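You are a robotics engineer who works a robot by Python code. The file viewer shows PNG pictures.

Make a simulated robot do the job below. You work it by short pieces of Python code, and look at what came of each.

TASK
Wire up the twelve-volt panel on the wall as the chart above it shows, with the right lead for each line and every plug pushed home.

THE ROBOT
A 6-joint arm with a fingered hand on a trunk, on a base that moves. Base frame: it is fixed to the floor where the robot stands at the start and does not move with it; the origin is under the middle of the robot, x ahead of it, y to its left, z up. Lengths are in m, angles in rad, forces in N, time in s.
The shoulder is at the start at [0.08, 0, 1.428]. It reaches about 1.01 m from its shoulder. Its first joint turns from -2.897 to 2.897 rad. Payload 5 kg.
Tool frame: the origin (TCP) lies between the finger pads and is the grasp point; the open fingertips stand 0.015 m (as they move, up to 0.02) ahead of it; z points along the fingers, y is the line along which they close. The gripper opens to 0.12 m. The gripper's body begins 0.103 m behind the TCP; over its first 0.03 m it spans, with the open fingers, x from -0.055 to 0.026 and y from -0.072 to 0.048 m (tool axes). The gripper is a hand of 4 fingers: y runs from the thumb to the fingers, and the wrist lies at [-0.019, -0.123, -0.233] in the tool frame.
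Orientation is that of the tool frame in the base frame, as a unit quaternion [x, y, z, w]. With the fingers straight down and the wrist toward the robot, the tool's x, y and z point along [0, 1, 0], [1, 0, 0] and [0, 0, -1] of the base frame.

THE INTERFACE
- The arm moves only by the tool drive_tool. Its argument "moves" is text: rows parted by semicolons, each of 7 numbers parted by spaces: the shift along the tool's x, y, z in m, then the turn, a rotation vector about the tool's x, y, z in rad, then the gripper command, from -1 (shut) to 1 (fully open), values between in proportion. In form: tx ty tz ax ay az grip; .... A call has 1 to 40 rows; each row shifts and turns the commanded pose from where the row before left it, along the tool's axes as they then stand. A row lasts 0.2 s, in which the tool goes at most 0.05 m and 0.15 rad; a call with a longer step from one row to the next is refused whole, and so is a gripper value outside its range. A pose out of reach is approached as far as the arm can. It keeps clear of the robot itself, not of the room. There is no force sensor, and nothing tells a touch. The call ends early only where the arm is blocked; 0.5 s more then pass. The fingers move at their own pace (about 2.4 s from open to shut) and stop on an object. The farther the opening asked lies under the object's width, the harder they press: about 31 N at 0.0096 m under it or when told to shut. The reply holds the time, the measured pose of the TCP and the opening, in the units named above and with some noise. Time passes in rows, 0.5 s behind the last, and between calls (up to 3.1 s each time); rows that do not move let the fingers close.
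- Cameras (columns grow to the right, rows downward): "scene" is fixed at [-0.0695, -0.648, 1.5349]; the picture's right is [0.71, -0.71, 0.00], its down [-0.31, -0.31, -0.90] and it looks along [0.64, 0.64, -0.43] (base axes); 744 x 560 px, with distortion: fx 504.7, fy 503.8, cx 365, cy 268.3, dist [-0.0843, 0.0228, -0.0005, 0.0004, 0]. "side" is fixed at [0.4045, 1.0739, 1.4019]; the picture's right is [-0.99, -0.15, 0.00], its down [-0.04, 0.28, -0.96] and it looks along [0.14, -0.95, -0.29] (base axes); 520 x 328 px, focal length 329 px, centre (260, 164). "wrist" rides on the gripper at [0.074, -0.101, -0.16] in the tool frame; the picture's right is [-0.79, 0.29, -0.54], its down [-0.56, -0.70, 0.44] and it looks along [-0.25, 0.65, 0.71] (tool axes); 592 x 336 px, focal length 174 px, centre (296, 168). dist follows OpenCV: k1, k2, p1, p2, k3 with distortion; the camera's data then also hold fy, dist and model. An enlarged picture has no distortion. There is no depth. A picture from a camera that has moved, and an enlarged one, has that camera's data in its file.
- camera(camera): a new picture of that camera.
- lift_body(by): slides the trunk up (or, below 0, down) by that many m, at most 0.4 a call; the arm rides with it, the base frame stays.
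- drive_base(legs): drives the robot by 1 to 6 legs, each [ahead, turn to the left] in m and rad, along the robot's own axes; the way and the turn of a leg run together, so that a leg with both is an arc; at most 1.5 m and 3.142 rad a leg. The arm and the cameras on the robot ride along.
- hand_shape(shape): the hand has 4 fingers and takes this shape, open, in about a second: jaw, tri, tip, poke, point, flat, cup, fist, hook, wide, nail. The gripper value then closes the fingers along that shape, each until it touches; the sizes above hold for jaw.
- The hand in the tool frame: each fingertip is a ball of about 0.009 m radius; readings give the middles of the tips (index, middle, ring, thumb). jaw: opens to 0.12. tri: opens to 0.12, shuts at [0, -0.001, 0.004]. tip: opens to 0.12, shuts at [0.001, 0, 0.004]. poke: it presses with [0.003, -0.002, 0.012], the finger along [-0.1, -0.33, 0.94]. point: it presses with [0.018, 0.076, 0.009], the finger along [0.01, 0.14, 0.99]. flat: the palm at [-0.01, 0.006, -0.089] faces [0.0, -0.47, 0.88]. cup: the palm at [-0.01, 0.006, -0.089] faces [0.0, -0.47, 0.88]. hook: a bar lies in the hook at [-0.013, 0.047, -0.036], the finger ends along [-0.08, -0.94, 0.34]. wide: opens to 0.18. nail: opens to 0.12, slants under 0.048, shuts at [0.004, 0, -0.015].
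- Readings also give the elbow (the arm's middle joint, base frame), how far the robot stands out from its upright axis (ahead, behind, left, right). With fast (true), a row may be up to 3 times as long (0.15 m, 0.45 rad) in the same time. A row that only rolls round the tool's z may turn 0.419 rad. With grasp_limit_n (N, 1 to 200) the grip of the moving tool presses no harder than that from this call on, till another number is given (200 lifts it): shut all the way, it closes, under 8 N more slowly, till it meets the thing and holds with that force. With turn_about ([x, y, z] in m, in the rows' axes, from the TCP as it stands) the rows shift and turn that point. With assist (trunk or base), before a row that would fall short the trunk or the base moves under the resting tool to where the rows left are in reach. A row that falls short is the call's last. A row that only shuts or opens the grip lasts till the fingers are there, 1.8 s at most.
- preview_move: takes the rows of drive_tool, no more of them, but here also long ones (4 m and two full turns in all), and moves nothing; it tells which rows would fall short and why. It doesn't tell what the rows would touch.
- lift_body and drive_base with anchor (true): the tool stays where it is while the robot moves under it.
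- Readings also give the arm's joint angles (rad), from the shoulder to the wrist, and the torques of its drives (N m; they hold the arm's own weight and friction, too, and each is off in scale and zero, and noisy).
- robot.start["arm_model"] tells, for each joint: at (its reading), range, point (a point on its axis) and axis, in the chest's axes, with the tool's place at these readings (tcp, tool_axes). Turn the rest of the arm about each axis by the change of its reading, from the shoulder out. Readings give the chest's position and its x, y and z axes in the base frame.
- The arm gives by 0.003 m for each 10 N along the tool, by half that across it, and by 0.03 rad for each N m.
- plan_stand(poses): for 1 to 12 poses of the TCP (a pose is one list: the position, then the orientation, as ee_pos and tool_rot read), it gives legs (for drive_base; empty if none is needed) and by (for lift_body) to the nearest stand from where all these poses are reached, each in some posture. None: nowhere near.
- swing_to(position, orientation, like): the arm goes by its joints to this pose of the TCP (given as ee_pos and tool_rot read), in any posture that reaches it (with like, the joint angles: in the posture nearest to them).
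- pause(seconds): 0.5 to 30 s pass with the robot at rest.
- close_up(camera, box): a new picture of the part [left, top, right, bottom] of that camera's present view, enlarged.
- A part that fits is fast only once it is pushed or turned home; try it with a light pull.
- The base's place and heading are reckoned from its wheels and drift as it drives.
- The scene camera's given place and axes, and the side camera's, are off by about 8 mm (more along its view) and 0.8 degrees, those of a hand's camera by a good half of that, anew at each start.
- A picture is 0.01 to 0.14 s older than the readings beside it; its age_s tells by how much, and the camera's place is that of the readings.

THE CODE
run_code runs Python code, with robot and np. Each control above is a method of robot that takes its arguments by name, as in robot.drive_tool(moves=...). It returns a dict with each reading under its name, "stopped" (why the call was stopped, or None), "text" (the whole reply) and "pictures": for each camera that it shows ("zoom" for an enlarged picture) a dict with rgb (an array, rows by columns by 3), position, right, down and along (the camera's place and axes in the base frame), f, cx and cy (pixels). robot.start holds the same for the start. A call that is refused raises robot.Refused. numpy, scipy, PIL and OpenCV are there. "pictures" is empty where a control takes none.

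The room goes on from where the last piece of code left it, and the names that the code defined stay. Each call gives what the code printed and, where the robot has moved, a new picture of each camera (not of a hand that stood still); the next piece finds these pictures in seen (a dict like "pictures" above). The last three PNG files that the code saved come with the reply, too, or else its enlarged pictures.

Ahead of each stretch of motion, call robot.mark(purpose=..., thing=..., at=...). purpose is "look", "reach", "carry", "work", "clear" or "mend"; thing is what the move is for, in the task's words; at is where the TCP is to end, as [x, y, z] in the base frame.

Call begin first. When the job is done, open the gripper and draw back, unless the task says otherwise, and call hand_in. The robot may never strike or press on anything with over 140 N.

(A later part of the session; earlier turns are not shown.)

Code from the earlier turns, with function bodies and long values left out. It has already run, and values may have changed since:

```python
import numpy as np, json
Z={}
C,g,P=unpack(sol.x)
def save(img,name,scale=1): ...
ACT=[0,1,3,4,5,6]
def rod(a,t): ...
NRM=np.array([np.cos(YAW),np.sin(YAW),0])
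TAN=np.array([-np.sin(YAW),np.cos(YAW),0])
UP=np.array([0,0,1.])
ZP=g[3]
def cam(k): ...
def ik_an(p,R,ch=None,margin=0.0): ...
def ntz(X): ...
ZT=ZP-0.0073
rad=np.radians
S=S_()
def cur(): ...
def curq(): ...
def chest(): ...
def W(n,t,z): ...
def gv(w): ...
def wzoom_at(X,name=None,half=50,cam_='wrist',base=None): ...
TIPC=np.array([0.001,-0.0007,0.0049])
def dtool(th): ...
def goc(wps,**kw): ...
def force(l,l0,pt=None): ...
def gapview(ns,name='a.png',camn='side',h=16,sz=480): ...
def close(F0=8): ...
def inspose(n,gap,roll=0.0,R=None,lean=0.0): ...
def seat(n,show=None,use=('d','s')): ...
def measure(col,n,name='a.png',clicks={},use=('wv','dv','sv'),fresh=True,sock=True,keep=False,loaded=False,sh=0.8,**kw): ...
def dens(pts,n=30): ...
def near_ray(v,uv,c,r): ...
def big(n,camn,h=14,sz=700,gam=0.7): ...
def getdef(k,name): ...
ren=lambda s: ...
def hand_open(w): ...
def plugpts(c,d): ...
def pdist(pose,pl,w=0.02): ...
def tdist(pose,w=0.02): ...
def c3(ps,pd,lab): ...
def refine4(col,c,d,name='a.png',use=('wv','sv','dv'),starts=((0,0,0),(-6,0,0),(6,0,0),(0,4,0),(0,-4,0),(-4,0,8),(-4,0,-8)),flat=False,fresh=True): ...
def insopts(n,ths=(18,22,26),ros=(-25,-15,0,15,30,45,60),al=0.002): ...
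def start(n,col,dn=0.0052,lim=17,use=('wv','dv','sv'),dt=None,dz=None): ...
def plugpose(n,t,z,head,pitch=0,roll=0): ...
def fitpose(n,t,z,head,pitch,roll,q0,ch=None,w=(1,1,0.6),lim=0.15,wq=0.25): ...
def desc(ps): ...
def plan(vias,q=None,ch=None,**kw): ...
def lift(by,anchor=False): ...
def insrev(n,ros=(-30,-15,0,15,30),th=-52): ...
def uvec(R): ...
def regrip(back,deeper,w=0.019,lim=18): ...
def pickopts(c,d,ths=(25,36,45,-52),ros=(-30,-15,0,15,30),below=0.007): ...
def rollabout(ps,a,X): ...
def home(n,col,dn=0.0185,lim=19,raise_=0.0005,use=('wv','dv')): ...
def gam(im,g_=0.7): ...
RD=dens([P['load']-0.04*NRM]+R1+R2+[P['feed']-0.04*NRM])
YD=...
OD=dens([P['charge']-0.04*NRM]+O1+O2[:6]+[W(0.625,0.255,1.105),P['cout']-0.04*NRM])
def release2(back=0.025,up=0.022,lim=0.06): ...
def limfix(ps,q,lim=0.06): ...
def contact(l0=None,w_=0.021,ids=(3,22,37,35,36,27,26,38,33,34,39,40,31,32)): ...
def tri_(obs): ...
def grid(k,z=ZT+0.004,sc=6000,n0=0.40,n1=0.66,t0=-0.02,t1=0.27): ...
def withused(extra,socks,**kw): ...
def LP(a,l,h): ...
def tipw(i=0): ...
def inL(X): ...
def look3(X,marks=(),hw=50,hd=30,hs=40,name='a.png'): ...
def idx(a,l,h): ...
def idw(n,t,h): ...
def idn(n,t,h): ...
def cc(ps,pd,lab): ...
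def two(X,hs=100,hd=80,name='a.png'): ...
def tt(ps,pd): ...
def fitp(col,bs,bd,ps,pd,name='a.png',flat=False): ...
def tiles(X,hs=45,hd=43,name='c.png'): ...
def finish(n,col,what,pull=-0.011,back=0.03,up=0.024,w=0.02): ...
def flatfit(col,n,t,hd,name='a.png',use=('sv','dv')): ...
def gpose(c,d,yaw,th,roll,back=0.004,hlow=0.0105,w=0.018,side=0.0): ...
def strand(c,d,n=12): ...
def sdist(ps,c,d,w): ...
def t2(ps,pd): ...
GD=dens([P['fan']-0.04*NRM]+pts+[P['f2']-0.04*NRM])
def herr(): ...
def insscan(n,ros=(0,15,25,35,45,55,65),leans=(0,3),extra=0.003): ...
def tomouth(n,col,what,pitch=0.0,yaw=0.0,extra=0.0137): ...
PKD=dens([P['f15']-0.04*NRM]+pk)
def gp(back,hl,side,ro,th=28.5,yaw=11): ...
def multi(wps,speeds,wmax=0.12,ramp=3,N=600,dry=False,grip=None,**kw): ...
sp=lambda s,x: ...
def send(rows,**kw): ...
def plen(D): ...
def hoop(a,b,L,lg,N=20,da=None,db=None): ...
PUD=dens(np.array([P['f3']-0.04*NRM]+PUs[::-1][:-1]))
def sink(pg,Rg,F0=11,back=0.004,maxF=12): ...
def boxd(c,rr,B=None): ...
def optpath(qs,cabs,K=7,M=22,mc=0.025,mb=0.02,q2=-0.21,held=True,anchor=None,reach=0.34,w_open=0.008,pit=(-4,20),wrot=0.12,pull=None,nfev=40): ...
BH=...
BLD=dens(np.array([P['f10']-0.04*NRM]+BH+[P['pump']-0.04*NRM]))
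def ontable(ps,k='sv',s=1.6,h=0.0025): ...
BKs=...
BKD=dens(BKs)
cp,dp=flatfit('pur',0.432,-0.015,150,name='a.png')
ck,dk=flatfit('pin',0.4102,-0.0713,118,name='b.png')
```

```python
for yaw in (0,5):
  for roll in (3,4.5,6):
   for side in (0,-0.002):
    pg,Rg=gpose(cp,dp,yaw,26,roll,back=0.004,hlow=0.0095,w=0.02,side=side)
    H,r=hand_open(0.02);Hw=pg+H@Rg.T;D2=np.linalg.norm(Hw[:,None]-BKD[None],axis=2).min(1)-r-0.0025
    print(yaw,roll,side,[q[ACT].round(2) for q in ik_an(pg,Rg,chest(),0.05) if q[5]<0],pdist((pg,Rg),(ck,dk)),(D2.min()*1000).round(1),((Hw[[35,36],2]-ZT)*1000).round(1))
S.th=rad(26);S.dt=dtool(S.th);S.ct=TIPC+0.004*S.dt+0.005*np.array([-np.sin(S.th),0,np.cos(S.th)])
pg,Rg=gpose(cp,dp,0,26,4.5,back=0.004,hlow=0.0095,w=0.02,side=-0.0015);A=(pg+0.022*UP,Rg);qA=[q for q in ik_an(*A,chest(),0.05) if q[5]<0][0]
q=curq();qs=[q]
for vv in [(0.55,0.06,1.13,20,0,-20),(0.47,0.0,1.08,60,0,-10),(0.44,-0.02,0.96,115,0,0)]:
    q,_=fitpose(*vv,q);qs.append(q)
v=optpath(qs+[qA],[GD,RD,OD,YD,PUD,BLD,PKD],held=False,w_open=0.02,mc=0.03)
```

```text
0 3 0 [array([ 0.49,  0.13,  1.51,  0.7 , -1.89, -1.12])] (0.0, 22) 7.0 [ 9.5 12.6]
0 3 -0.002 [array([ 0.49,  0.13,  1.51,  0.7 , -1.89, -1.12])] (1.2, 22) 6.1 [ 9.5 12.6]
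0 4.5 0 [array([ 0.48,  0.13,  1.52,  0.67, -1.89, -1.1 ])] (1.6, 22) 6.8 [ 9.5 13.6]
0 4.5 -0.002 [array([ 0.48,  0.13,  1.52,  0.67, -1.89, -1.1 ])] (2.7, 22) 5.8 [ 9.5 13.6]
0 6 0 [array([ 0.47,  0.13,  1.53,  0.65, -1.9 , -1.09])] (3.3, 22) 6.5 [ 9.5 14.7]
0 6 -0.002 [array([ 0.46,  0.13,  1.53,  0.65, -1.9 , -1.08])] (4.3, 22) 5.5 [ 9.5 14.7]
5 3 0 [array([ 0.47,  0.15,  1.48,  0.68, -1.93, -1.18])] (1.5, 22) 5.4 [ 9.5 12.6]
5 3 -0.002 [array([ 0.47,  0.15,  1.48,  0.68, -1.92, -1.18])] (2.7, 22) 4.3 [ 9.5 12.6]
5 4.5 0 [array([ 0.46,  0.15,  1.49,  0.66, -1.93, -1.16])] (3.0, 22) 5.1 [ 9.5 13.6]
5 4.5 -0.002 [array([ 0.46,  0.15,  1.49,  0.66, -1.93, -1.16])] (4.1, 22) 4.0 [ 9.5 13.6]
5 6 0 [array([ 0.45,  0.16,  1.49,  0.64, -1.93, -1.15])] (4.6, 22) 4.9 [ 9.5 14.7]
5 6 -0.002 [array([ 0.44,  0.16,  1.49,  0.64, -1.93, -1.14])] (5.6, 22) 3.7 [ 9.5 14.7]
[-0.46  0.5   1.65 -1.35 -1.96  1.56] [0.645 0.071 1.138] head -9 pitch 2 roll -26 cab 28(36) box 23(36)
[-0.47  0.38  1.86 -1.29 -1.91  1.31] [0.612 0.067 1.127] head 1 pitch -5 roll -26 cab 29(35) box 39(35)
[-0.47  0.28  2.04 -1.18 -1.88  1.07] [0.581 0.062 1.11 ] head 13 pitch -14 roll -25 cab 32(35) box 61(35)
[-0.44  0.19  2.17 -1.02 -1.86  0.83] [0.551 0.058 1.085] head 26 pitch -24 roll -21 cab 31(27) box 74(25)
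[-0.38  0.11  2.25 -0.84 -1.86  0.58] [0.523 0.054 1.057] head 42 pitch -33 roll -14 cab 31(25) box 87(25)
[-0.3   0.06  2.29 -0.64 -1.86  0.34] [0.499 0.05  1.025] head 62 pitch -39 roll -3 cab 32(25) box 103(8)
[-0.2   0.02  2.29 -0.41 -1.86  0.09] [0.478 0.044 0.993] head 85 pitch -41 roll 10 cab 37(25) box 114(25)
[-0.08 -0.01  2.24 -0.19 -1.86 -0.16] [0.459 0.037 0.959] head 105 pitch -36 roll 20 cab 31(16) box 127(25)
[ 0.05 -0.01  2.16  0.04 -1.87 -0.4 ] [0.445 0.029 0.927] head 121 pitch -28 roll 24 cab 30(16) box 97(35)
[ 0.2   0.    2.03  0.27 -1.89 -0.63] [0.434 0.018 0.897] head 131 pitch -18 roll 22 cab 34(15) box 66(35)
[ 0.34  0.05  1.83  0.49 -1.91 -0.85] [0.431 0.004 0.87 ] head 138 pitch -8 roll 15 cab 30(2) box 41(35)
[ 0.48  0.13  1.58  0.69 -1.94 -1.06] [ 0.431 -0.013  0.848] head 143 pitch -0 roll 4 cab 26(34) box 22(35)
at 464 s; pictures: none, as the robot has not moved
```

```python
pg,Rg=gpose(cp,dp,2,26,4.5,back=0.004,hlow=0.0095,w=0.02,side=-0.0015);A=(pg+0.02*UP,Rg)
robot.mark(purpose='reach',thing='purple lead: second plug',at=pg.round(3).tolist())
path=multi(v+[A],lambda s,x:0.03,grip=gv(0.02),wmax=0.13)
c1,d1=refine4('pur',cp,dp,use=('wv','dv'),flat=True,starts=((0,0,0),(2,0,0),(-2,0,0),(0,1.5,0),(0,-1.5,0)))
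m=(tipw(0)+tipw(3))/2;print('along',(c1-m)@d1*1000,'lat',(c1-m)@np.cross(UP,d1)*1000)
```

```text
rows 26 max joint step 0.13 limit margin 0.05 clearance 0.025 (row,sphere,box (25, 27, 6)) q_end [ 0.47  0.14  0.    1.56  0.68 -1.95 -1.09]
t=469.8 ntz [ 0.4311 -0.0126  0.8339] open 0.0203 err mm [-0.2  0.9 -1.6] rot [ 4.  3. -4.] tips [0.0036, 0.02, -0.014] [0.0033, -0.0194, -0.0155]
at [ 0.4306 -0.0137  0.8265] moved [-0.  -0.2  0. ] heading 143.2 pitch 0.0 n [56, 63] wrist offs [-0.4 -0.9]
along 3.1591312625700105 lat 2.7670284749937304
at 470 s; pictures: scene, wrist, side, a.png
```

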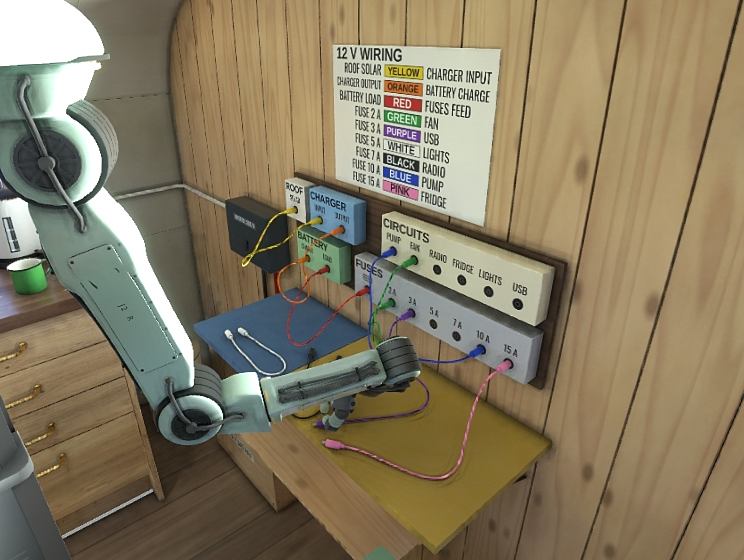

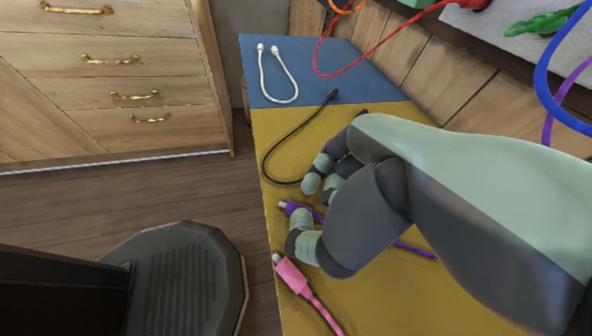

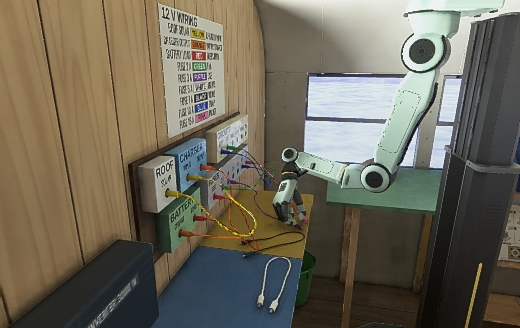

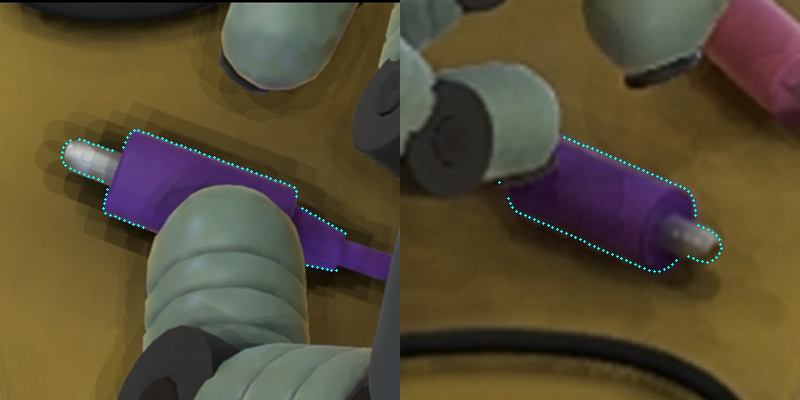

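```python
pg,Rg=gpose(c1,d1,2,26,4,back=0.0045,hlow=0.0095,w=0.02,side=-0.0007)
S.L0=S.log[-1];S.pg=(pg,Rg)
goc([(pg+0.008*UP,Rg),(pg,Rg)],vmax=0.010,ramp=2,settle=0,force=True)
F=force(S.log[-1],S.L0)[0];hs=[(tipw(i)[2]-ZP)*1000 for i in (0,3)];print('force',F,'tips over axis',np.round(hs,1))
S.dt=dtool(S.th);S.ct=TIPC+0.0045*S.dt+Rg.T@np.array([0,0,-0.0055])
if np.linalg.norm(F)<10 and np.mean(hs)<5.8:
    close(11);f=measure('pur',None,loaded=True)
else: contact();look3(c1)
```

```text
rows 4 max joint step 0.02 limit margin 0.06 clearance 0.005 (row,sphere,box (3, 27, 6)) q_end [ 0.48  0.14  0.    1.5   0.68 -1.91 -1.13]
t=471.1 ntz [ 0.4311 -0.0127  0.8149] open 0.0207 err mm [-0.2  1.9 -0.5] rot [  3.   2. -10.] tips [0.0046, 0.0194, -0.0156] [0.0033, -0.0194, -0.0155]
force [ 0.7 -0.2 -3.7] tips over axis [3. 5.]
t=472.2 ntz [ 0.4309 -0.0123  0.8139] open 0.0094 tips [0.0054, 0.0121, -0.0156] [0.0026, -0.0143, -0.0174]
force [-0.   0.1 -1.3] tips over plug axis mm [2.9, 5.1]
others []
dir [-0.888  0.46   0.015] hand err [ 2.  -0.   0.5] n [85, 77, 68] sd tip [0.11 0.1  0.1 ] tip-sock mm None
plug centre from tips mm: along 5.4 side -1.1 below 5.0 tips apart 26.6 tilt 25.6
at 472 s; pictures: scene, wrist, side, a.png
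```

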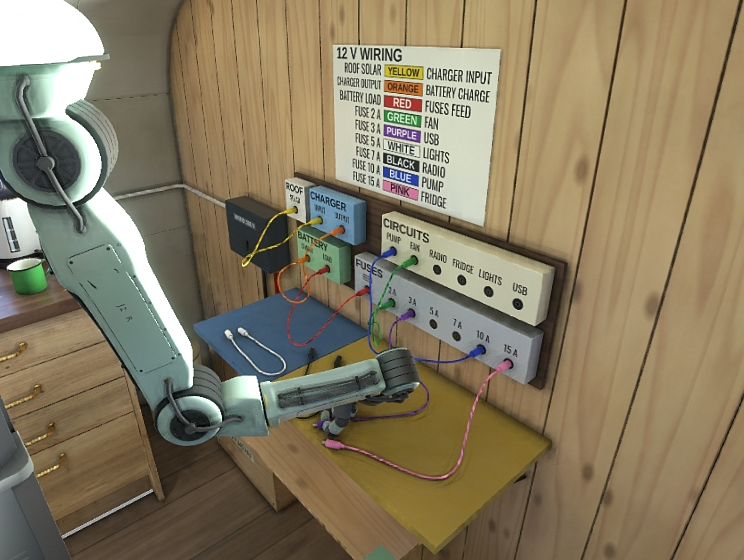

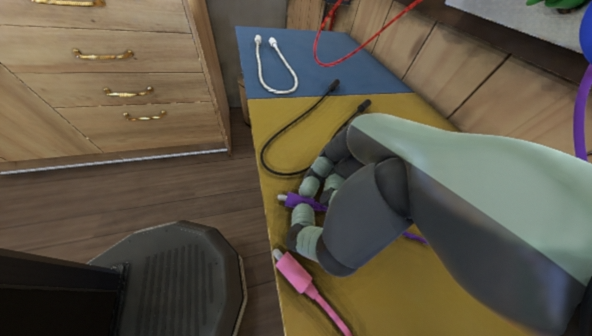

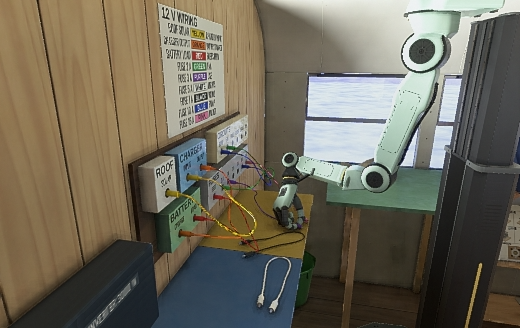

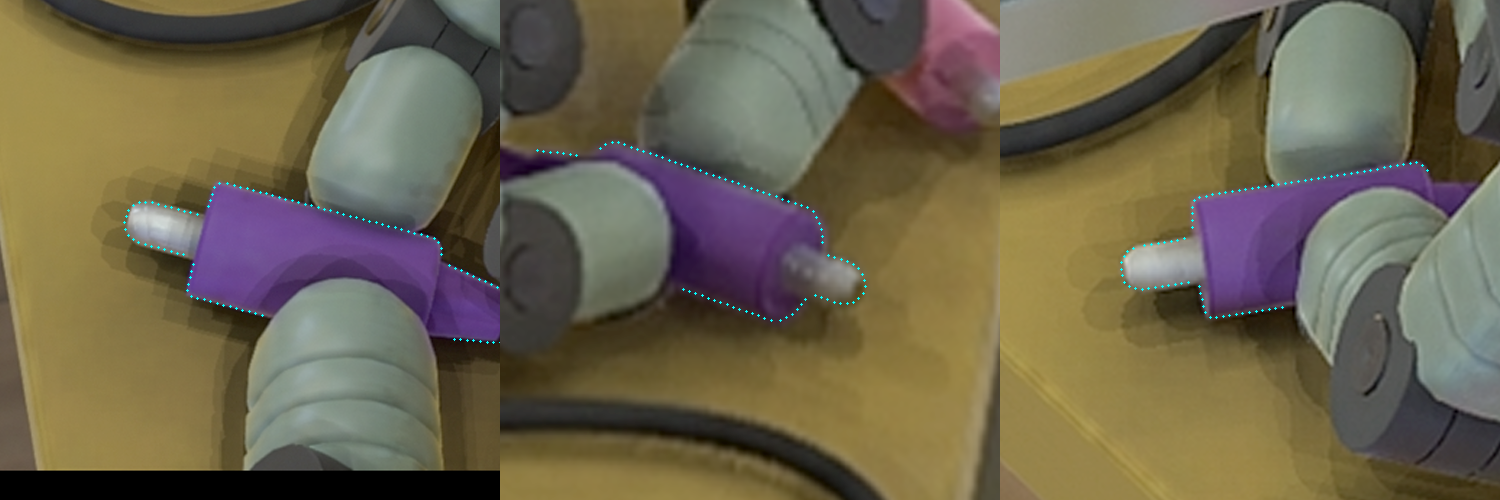

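```python
insscan('usb',ros=(-20,-10,0,10,20,30))
for ro in (-10,0,10):
    B=inspose('usb',0.018,roll=rad(ro));print(ro,[q[ACT].round(2) for q in ik_an(*B,chest(),0.05) if q[5]<0])
B=inspose('usb',0.018,roll=rad(0));qB=[q for q in ik_an(*B,chest(),0.05) if q[5]<0][0]
q=curq();qs=[q]
for vv in [(0.43,-0.05,0.90,125,5,0),(0.45,-0.14,0.99,85,12,0),(0.51,-0.23,1.07,40,12,0),(0.585,-0.255,1.11,10,5,0)]:
    q,_=fitpose(*vv,q);qs.append(q);print(q[ACT].round(2))
def pl(s,X,E):
    pt=np.array([np.degrees(np.arcsin(e[3][2])) for e in E]);i=len(s)-2
    return np.r_[(pt-12*np.sin(np.pi*s))*0.01,(ntz(X[i])[1:]-ntz(X[-1])[1:])*15]
v=optpath(qs+[qB],[GD,BLD,PKD],anchor=P['f3']-0.04*NRM,mc=0.03,reach=0.33,pull=pl)
```

```text
usb lean 0  | -20: 8(22,1) | -10: 8(22,1) | 0: 8(22,1) | 10: 8(22,1) | 20: 8(22,1) | 30: -
usb lean 3  | -20: 9(22,1) | -10: 9(22,1) | 0: 9(22,1) | 10: 9(22,1) | 20: 9(22,1) | 30: 9(22,1)
-10 [array([ 0.28,  0.41,  1.9 , -0.72, -1.64,  1.24])]
0 [array([ 0.34,  0.46,  1.9 , -0.56, -1.76,  1.24])]
10 [array([ 0.41,  0.51,  1.88, -0.39, -1.87,  1.26])]
[ 0.73  0.02  1.78  0.91 -1.86 -0.86]
[ 0.95  0.07  1.96  0.94 -1.83 -0.28]
[ 0.9   0.07  2.22  0.54 -1.55  0.4 ]
[ 0.54  0.25  2.19 -0.18 -1.65  0.95]
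[ 0.48  0.13  1.51  0.68 -1.9  -1.12] [ 0.427 -0.013  0.827] head 149 pitch 1 roll 4 cab 14(22) box 0(45)
[ 0.57  0.11  1.64  0.71 -1.87 -0.81] [ 0.442 -0.037  0.861] head 129 pitch 4 roll 7 cab 39(37) box 34(35)
[ 0.66  0.09  1.75  0.72 -1.83 -0.51] [ 0.458 -0.063  0.894] head 109 pitch 7 roll 9 cab 30(8) box 64(30)
[ 0.71  0.09  1.84  0.7  -1.78 -0.23] [ 0.477 -0.089  0.924] head 91 pitch 9 roll 12 cab 42(25) box 91(30)
[ 0.74  0.1   1.91  0.65 -1.75  0.04] [ 0.499 -0.115  0.954] head 75 pitch 11 roll 14 cab 39(25) box 103(8)
[ 0.74  0.12  1.98  0.58 -1.72  0.29] [ 0.522 -0.14   0.983] head 61 pitch 11 roll 16 cab 34(25) box 82(25)
[ 0.72  0.16  2.03  0.47 -1.7   0.52] [ 0.545 -0.164  1.012] head 48 pitch 11 roll 16 cab 45(27) box 76(25)
[ 0.67  0.2   2.07  0.32 -1.7   0.72] [ 0.568 -0.188  1.039] head 36 pitch 10 roll 16 cab 60(44) box 79(25)
[ 0.61  0.25  2.09  0.14 -1.7   0.88] [ 0.591 -0.211  1.064] head 25 pitch 8 roll 13 cab 83(44) box 81(44)
[ 0.52  0.32  2.07 -0.09 -1.73  1.02] [ 0.613 -0.231  1.087] head 15 pitch 5 roll 10 cab 102(35) box 57(44)
[ 0.43  0.39  2.01 -0.33 -1.75  1.14] [ 0.633 -0.247  1.103] head 5 pitch 2 roll 5 cab 114(45) box 36(44)
[ 0.34  0.46  1.9  -0.56 -1.76  1.24] [ 0.651 -0.257  1.114] head -4 pitch -0 roll 0 cab 123(45) box 18(44)
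at 472 s; pictures: none, as the robot has not moved
```

```python
an=P['f3']-0.04*NRM
def pl(s,X,E):
    pt=np.array([np.degrees(np.arcsin(e[3][2])) for e in E]);i=len(s)-2;dist=np.array([np.linalg.norm(e[2]-0.026*e[3]-an) for e in E])
    return np.r_[(pt-12*np.sin(np.pi*s))*0.01,(ntz(X[i])[1:]-ntz(X[-1])[1:])*15,np.maximum(0.275-dist,0)[3:]*6]
v=optpath(qs+[qB],[GD,BLD,PKD],anchor=an,mc=0.03,reach=0.32,pull=pl)
```

```text
[ 0.48  0.13  1.51  0.68 -1.9  -1.12] [ 0.427 -0.013  0.827] head 149 pitch 1 roll 4 cab 14(22) box 0(45)
[ 0.58  0.08  1.69  0.65 -1.92 -0.74] [ 0.42  -0.042  0.863] head 126 pitch 5 roll 12 cab 37(36) box 34(30)
[ 0.69  0.04  1.84  0.62 -1.92 -0.39] [ 0.418 -0.073  0.895] head 102 pitch 8 roll 18 cab 59(30) box 60(30)
[ 0.79  0.02  1.95  0.61 -1.89 -0.08] [ 0.425 -0.106  0.924] head 80 pitch 9 roll 21 cab 81(30) box 86(30)
[ 0.84  0.02  2.04  0.58 -1.86  0.19] [ 0.442 -0.136  0.953] head 62 pitch 10 roll 23 cab 109(25) box 114(30)
[ 0.85  0.05  2.1   0.53 -1.82  0.43] [ 0.464 -0.163  0.983] head 48 pitch 11 roll 23 cab 98(25) box 142(30)
[ 0.82  0.09  2.15  0.44 -1.79  0.63] [ 0.491 -0.188  1.012] head 36 pitch 10 roll 22 cab 96(44) box 135(25)
[ 0.75  0.14  2.17  0.3  -1.77  0.81] [ 0.522 -0.209  1.039] head 27 pitch 9 roll 19 cab 89(44) box 123(44)
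[ 0.66  0.21  2.17  0.12 -1.76  0.95] [ 0.554 -0.226  1.064] head 19 pitch 8 roll 16 cab 100(44) box 111(44)
[ 0.55  0.29  2.13 -0.1  -1.77  1.06] [ 0.587 -0.24   1.087] head 11 pitch 5 roll 11 cab 112(35) box 82(44)
[ 0.44  0.38  2.04 -0.34 -1.77  1.15] [ 0.62  -0.251  1.104] head 3 pitch 3 roll 6 cab 117(45) box 49(44)
[ 0.34  0.46  1.9  -0.56 -1.76  1.24] [ 0.651 -0.257  1.114] head -4 pitch -0 roll 0 cab 123(45) box 18(44)
at 472 s; pictures: none, as the robot has not moved
```

```python
robot.mark(purpose='carry',thing='purple lead: second plug to USB',at=B[0].round(3).tolist())
S.L0=S.log[-1]
v0=[(S.cmd[0]+0.012*UP-0.003*TAN,rod(UP,rad(-4))@S.cmd[1])]
path=multi(v0+v+[B],lambda s,x:0.02,grasp_limit_n=13)
f=measure('pur','usb')
```

```text
rows 30 max joint step 0.13 limit margin 0.08 clearance 0.011 (row,sphere,box (0, 27, 6)) q_end [ 0.34  0.46  0.    1.9  -0.56 -1.76  1.24]
t=478.7 ntz [ 0.6475 -0.2571  1.1014] open 0.0061 err mm [-1.9  2.  -1.4] rot [-5. -2. -6.] tips [0.005, 0.0116, -0.0137] [0.0042, -0.0149, -0.0173]
landmark f15 [1.3 0.2] [99]
landmark f10 [1.7 0. ] [100]
socket in wrist view (array([5.9, 5.7]), 0.93) others ['lights', 'f15_p', 'f10_p']
dir [ 0.999 -0.051  0.01 ] hand err [ 1.3 -1.  -0.2] n [65, 53] sd tip [0.13 0.24 0.13] tip-sock mm [-17.5  -1.2  -3.9]
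plug centre from tips mm: along 5.2 side -0.7 below 7.1 tips apart 26.8 tilt 25.0
at 479 s; pictures: scene, wrist, side, a.png
```

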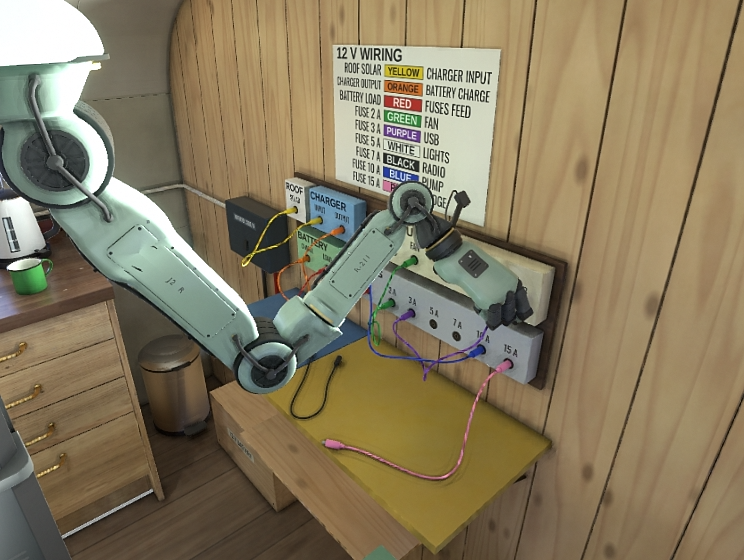

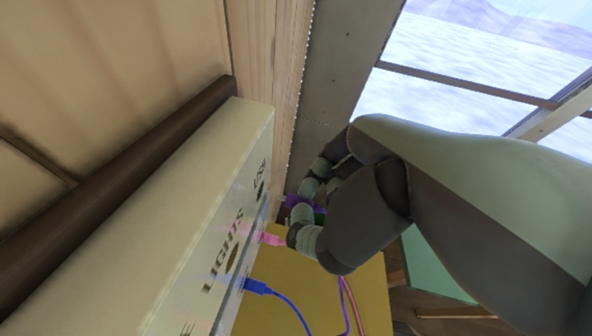

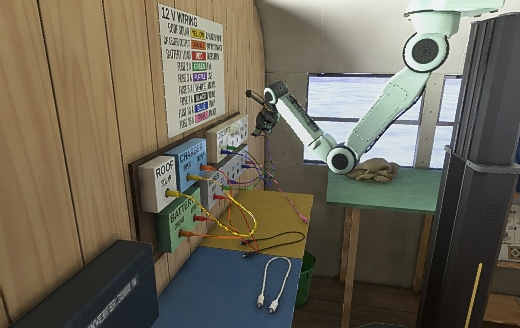

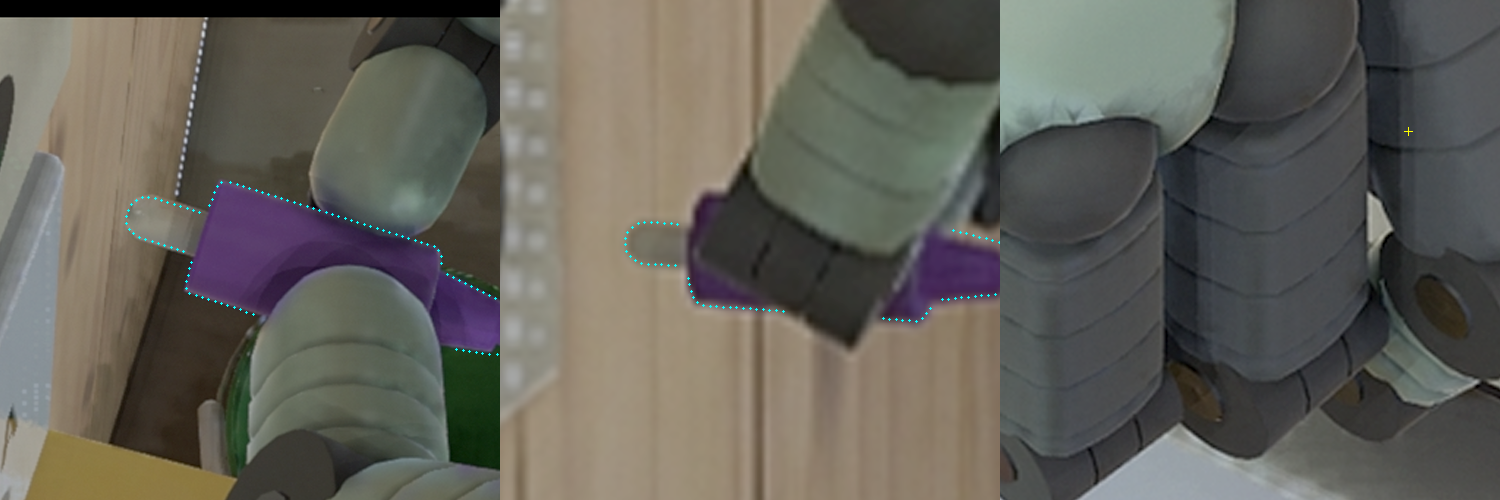

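```python
f0,fc0,sh0=S.f,S.fcmd,S.shots
wzoom_at(W(0.58,-0.13,1.0),'s2',half=85,cam_='scene');wzoom_at(W(0.58,-0.13,1.0),'d2',half=45,cam_='side')
save(gam(Z['s2']['rgb']),'a.png',1.6);save(gam(Z['d2']['rgb']),'b.png',2.2)
```

```text
at 479 s; pictures: a.png, b.png
```

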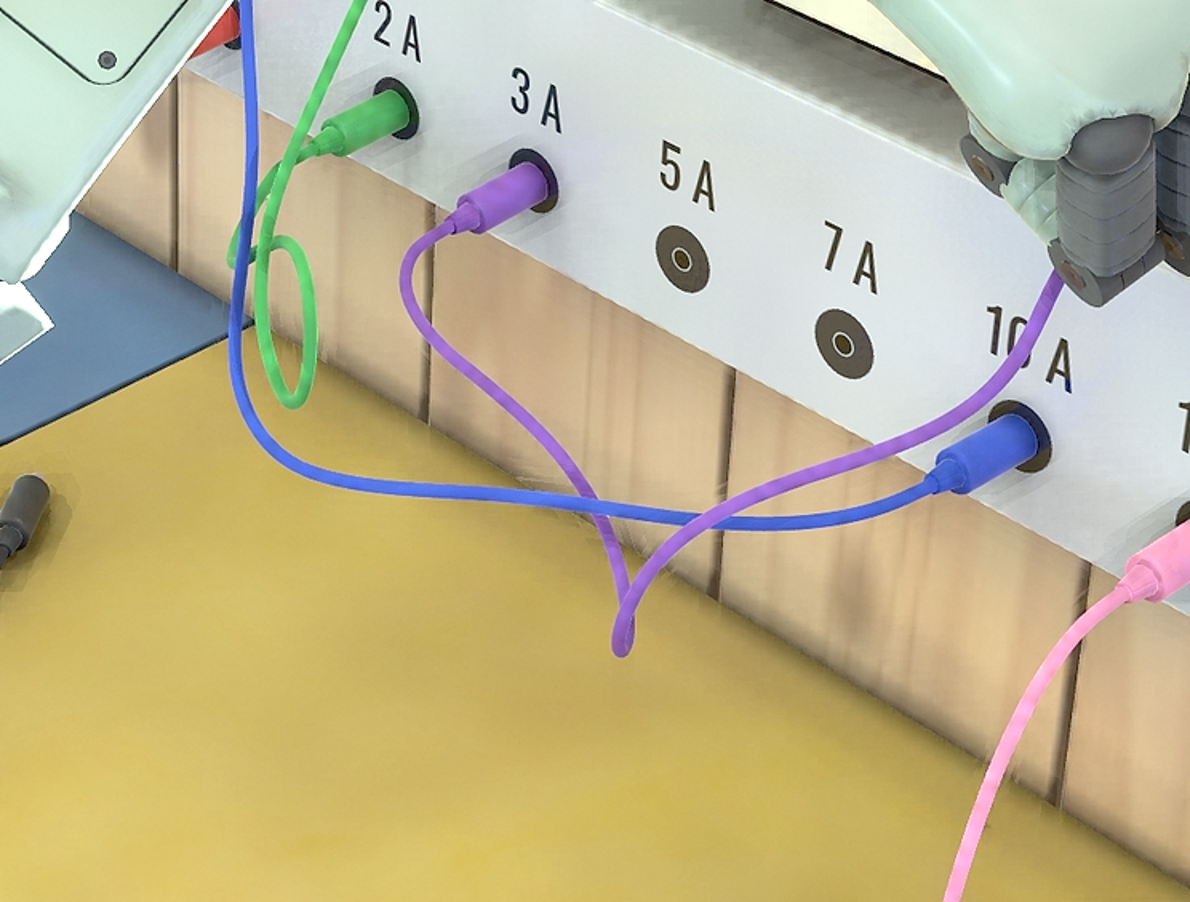

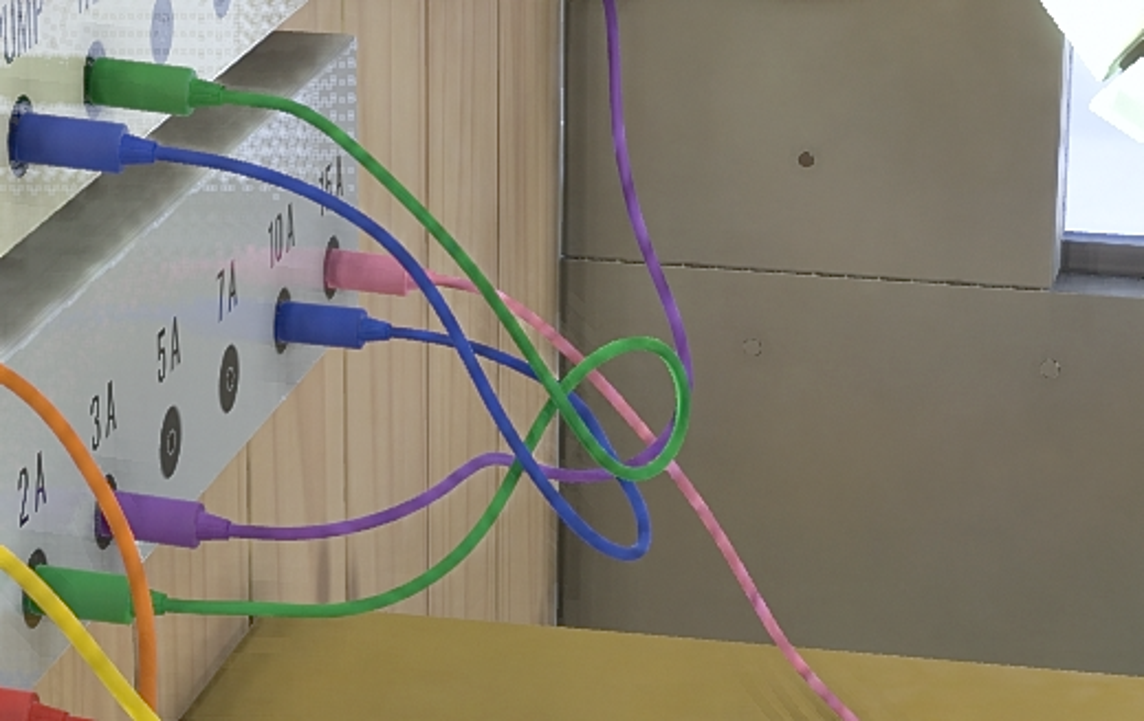

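```python
f=tomouth('usb','pur','purple lead: push the plug into USB',pitch=0.7)
```

```text
q [ 0.35  0.48  0.    1.87 -0.52 -1.73  1.21] clear at home (np.float64(0.010975656701291256), (np.int64(27), np.int64(1)))
rows 3 max joint step 0.02 limit margin 0.25 clearance 0.025 (row,sphere,box (2, 27, 1)) q_end [ 0.35  0.48  0.    1.87 -0.52 -1.73  1.21]
t=479.8 ntz [ 0.663  -0.2578  1.1053] open 0.0061 err mm [-2.   1.4 -1.3] rot [-3.  7. -8.] tips [0.005, 0.0116, -0.0137] [0.0042, -0.0149, -0.0173]
landmark f15 [0.4 0.3] [87]
landmark f10 [1.4 0.5] [105]
socket in wrist view (array([7.6, 8.4]), 0.41) others ['f15_p', 'f10_p']
dir [ 1.    -0.007  0.008] hand err [ 1.7 -1.1  0.2] n [62, 54, 69, 55] sd tip [0.13 0.21 0.13] tip-sock mm [-1.3 -0.6  1. ]
plug centre from tips mm: along 5.0 side -0.8 below 7.1 tips apart 26.8 tilt 25.0
at 480 s; pictures: scene, wrist, side, a.png
```

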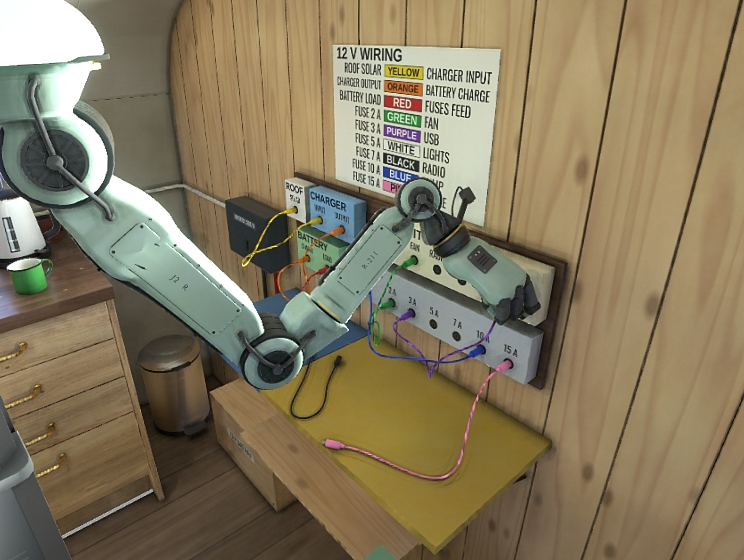

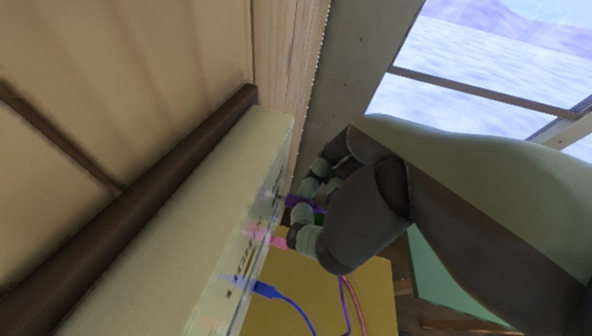

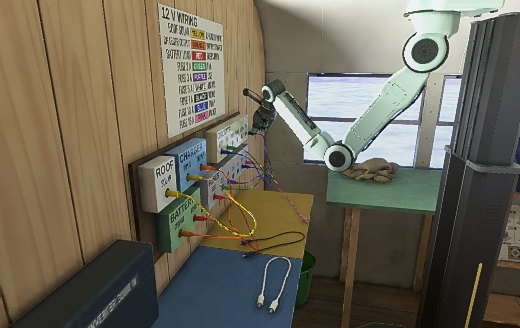

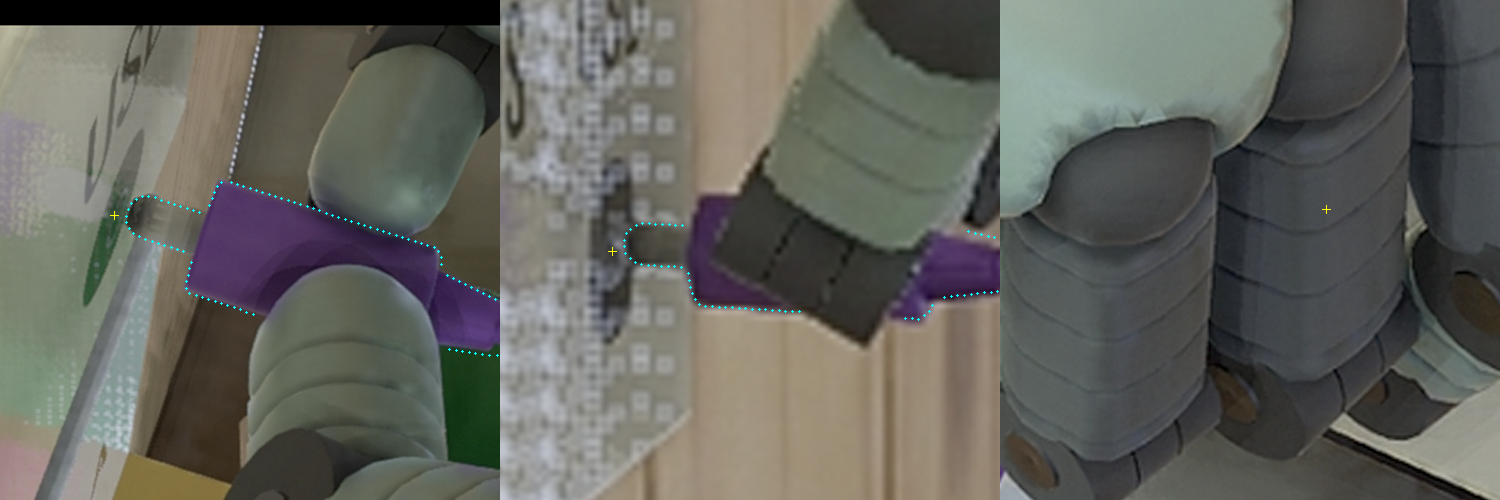

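```python
f=home('usb','pur',dn=0.0175)
wzoom_at(P['usb'],'wv',half=22);save(gam(Z['wv']['rgb']),'c.png',1.5)
```

```text
rows 7 max joint step 0.01 limit margin 0.28 clearance 0.006 (row,sphere,box (6, 27, 1)) q_end [ 0.34  0.52  0.    1.81 -0.53 -1.71  1.23]
t=481.5 ntz [ 0.6779 -0.2573  1.1047] open 0.0051 err mm [-5.9  1.3 -1.4] rot [ -3.   5. -10.] tips [0.0074, 0.0115, -0.0136] [0.0011, -0.014, -0.0167]
force [11.5 -0.2  1. ]
others []
dir [0.998 0.052 0.02 ] hand err [ 1.1  0.3 -0.2] n [40, 26] sd tip [0.31 1.03 0.36] tip-sock mm [10.6  2.8  1.4]
plug centre from tips mm: along 3.5 side -1.7 below 5.9 tips apart 26.4 tilt 24.3
at 482 s; pictures: scene, wrist, side, b.png, a.png, c.png
```

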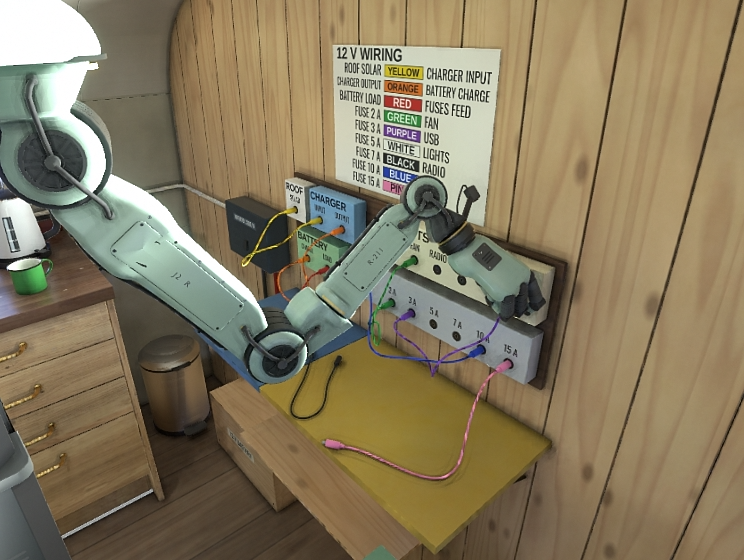

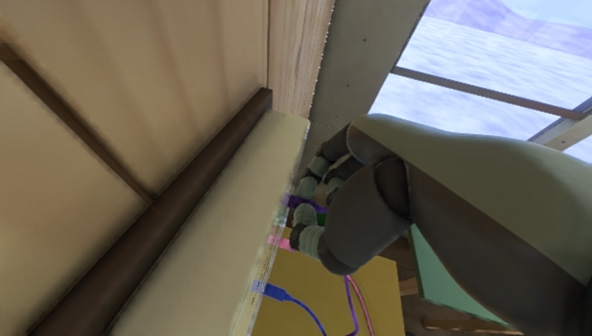

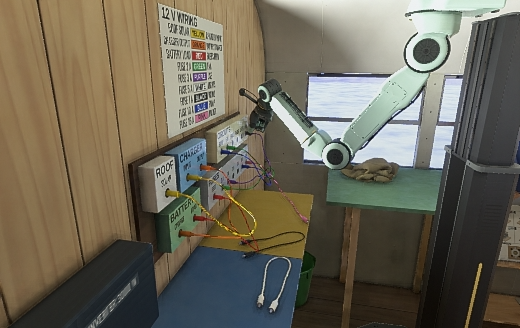

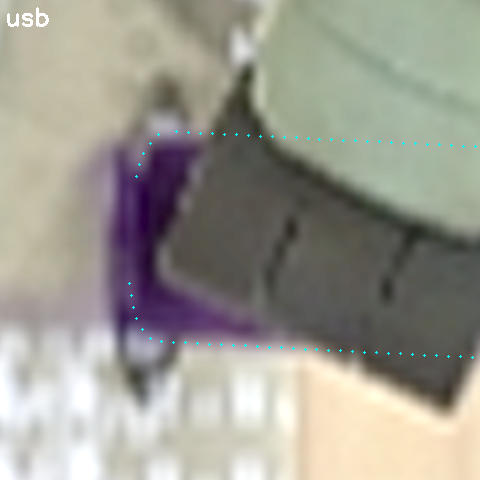

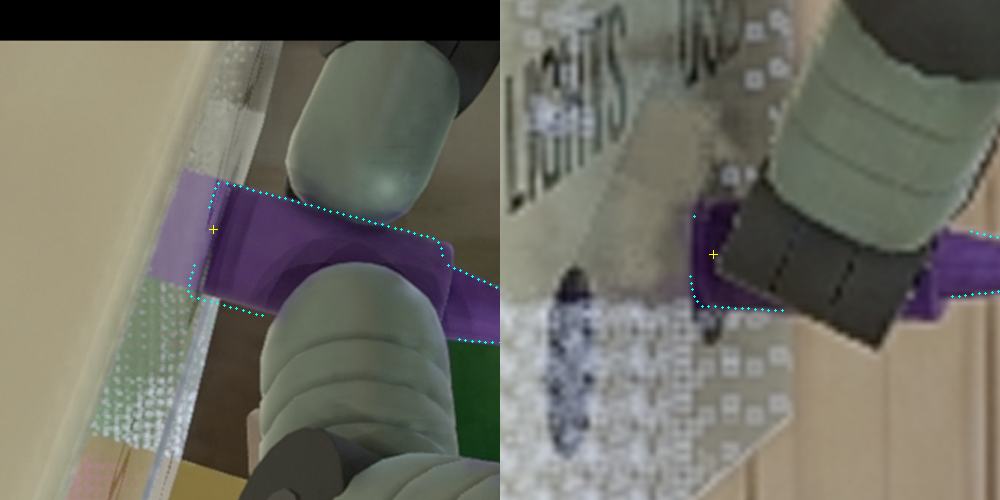

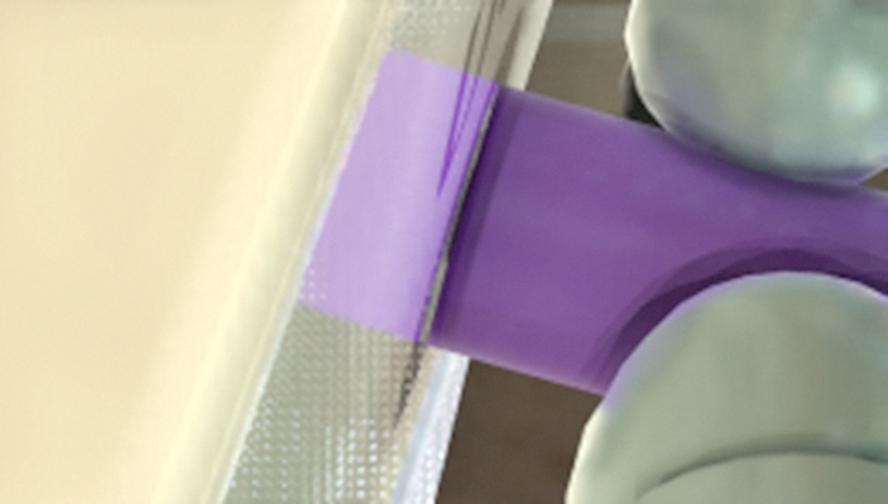

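```python
S.dt=cur()[1].T@NRM;S.ct=cur()[1].T@(P['usb']-0.014*NRM-cur()[0]);print(S.dt,S.ct)
print(finish('usb','pur','purple lead in USB',pull=-0.0105,w=0.018))
two(W(0.54,0.02,0.93),hs=150,hd=95,name='c.png')
```

```text
[ 0.9024 -0.0328  0.4297] [ 0.0051 -0.0003 -0.0083]
rows 4 max joint step 0.01 limit margin 0.28 clearance 0.008 (row,sphere,box (0, 27, 1)) q_end [ 0.34  0.5   0.    1.84 -0.53 -1.72  1.22]
t=482.9 ntz [ 0.6751 -0.2576  1.107 ] open 0.0049 err mm [1.7 1.  0.9] rot [-2.  5. -5.] tips [0.0056, 0.0108, -0.0138] [0.0043, -0.0152, -0.0156]
pull force [-3.2 -1.2 -0.3]
rows 4 max joint step 0.04 limit margin 0.20 clearance 0.019 (row,sphere,box (0, 27, 1)) q_end [ 0.37  0.48  0.    1.97 -0.52 -1.81  1.15]
t=485.7 ntz [ 0.6435 -0.2575  1.1295] open 0.0188 err mm [ 0.2  1.  -0.6] rot [-3.  5. -8.] tips [0.0039, 0.0191, -0.0138] [0.0034, -0.0191, -0.0173]
(np.float64(-0.93), array([ 0.998, -0.017,  0.063]), [102, 0])
True
at 486 s; pictures: scene, wrist, side, c.png, b.png
```

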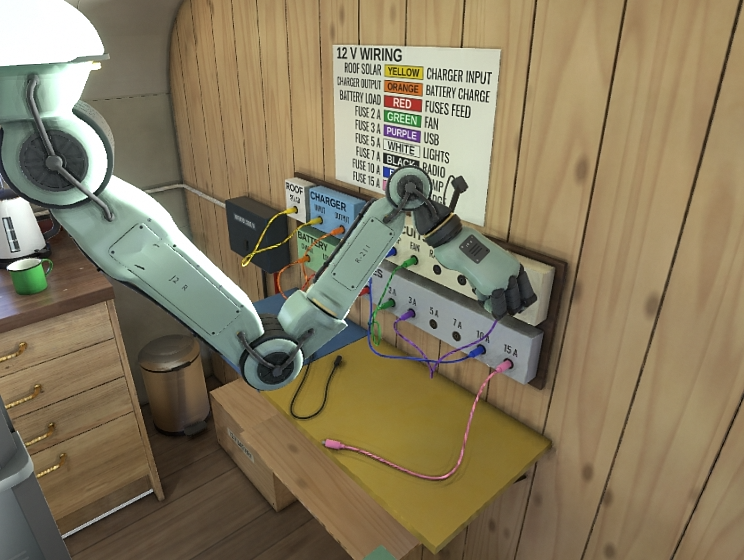

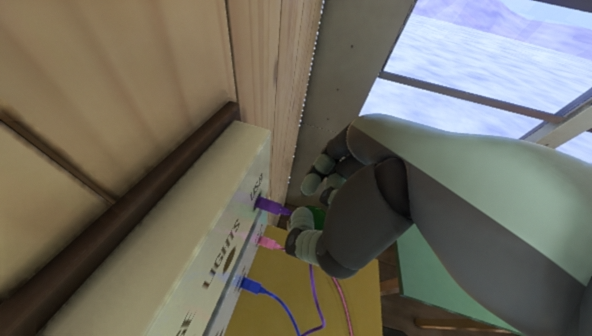

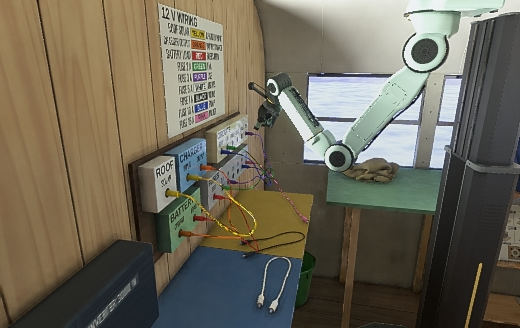

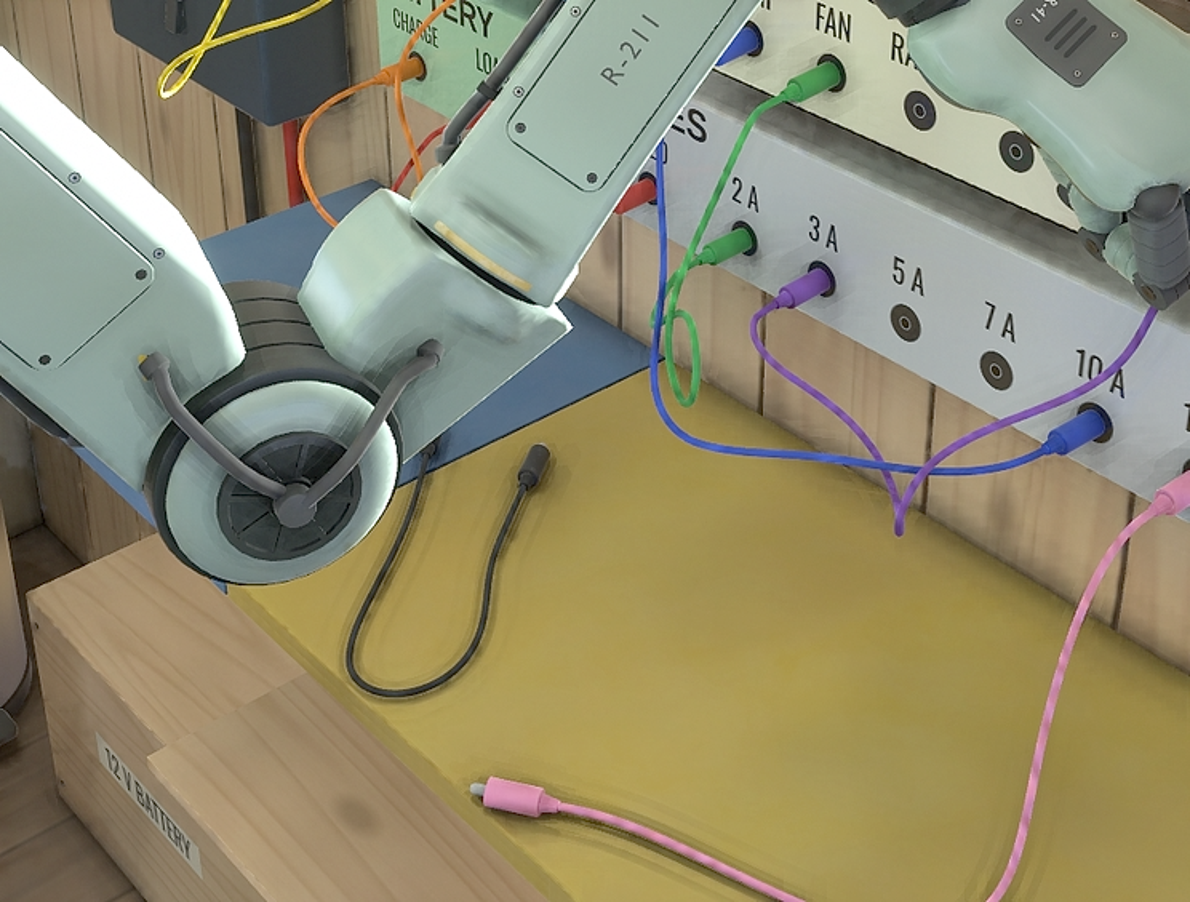

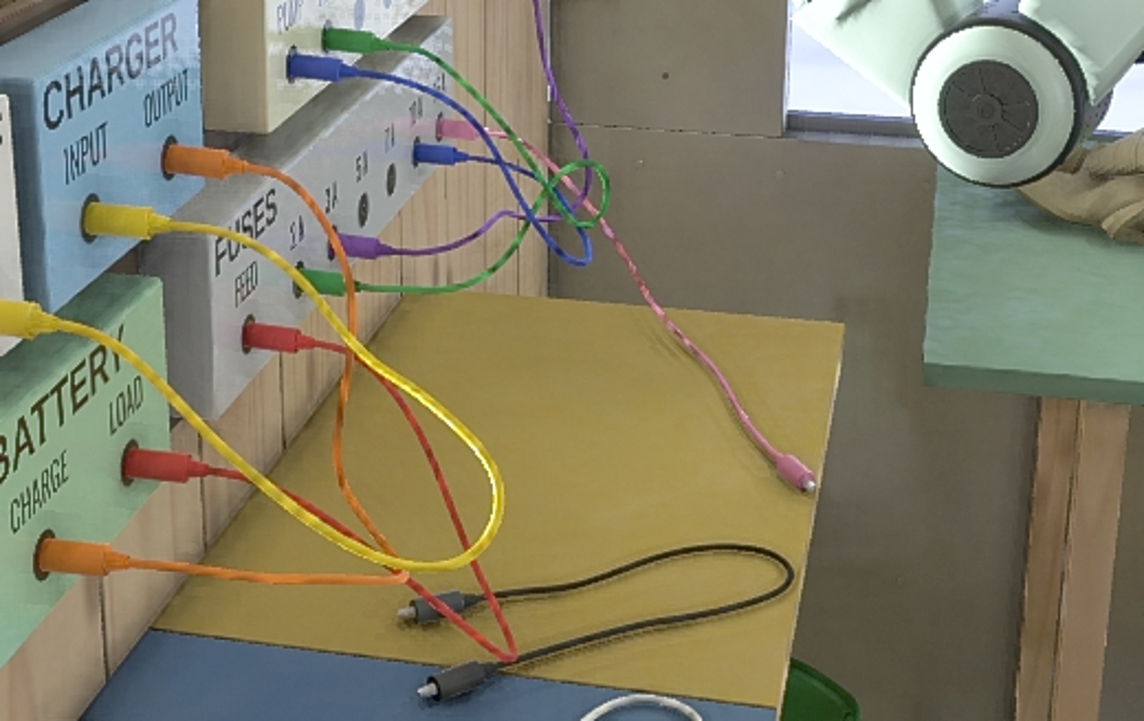

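```python
vs=[cam('sv'),cam('dv')]
PH=cc([(780,303),(755,320),(760,350),(800,385),(850,420),(880,460),(897,500),(900,533),(903,505),(925,470),(970,437),(1040,408),(1100,380),(1135,345),(1155,310)],[(385,250),(420,252),(460,245),(485,228),(505,213),(530,218),(560,217),(580,200),(588,180),(580,140),(560,95),(545,50),(537,0)],'pur')
cb,db=flatfit('bla',0.593,0.141,36,name='a.png')
```

```text
pur [[567, -90, 239, np.float64(0.0)], [559, -81, 228, np.float64(0.0)], [614, -31, 164, np.float64(0.0)], [605, -70, 165, np.float64(0.0)], [617, -95, 151, np.float64(0.0)], [606, -127, 148, np.float64(0.2)], [567, -172, 167, np.float64(0.1)], [571, -172, 146, np.float64(0.7)], [596, -152, 138, np.float64(0.0)], [639, -130, 127, np.float64(0.0)], [690, -118, 119, np.float64(0.2)], [604, -222, 228, np.float64(0.1)], [615, -244, 250, np.float64(0.3)], [621, -254, 267, np.float64(5.0)], [627, -255, 275, np.float64(22.8)]]
at [0.5907 0.1411 0.8263] moved [-2.3  0.1 -0.2] heading 31.6 pitch 0.0 n [60, 69] wrist offs [0. 0.]
at 486 s; pictures: a.png
```

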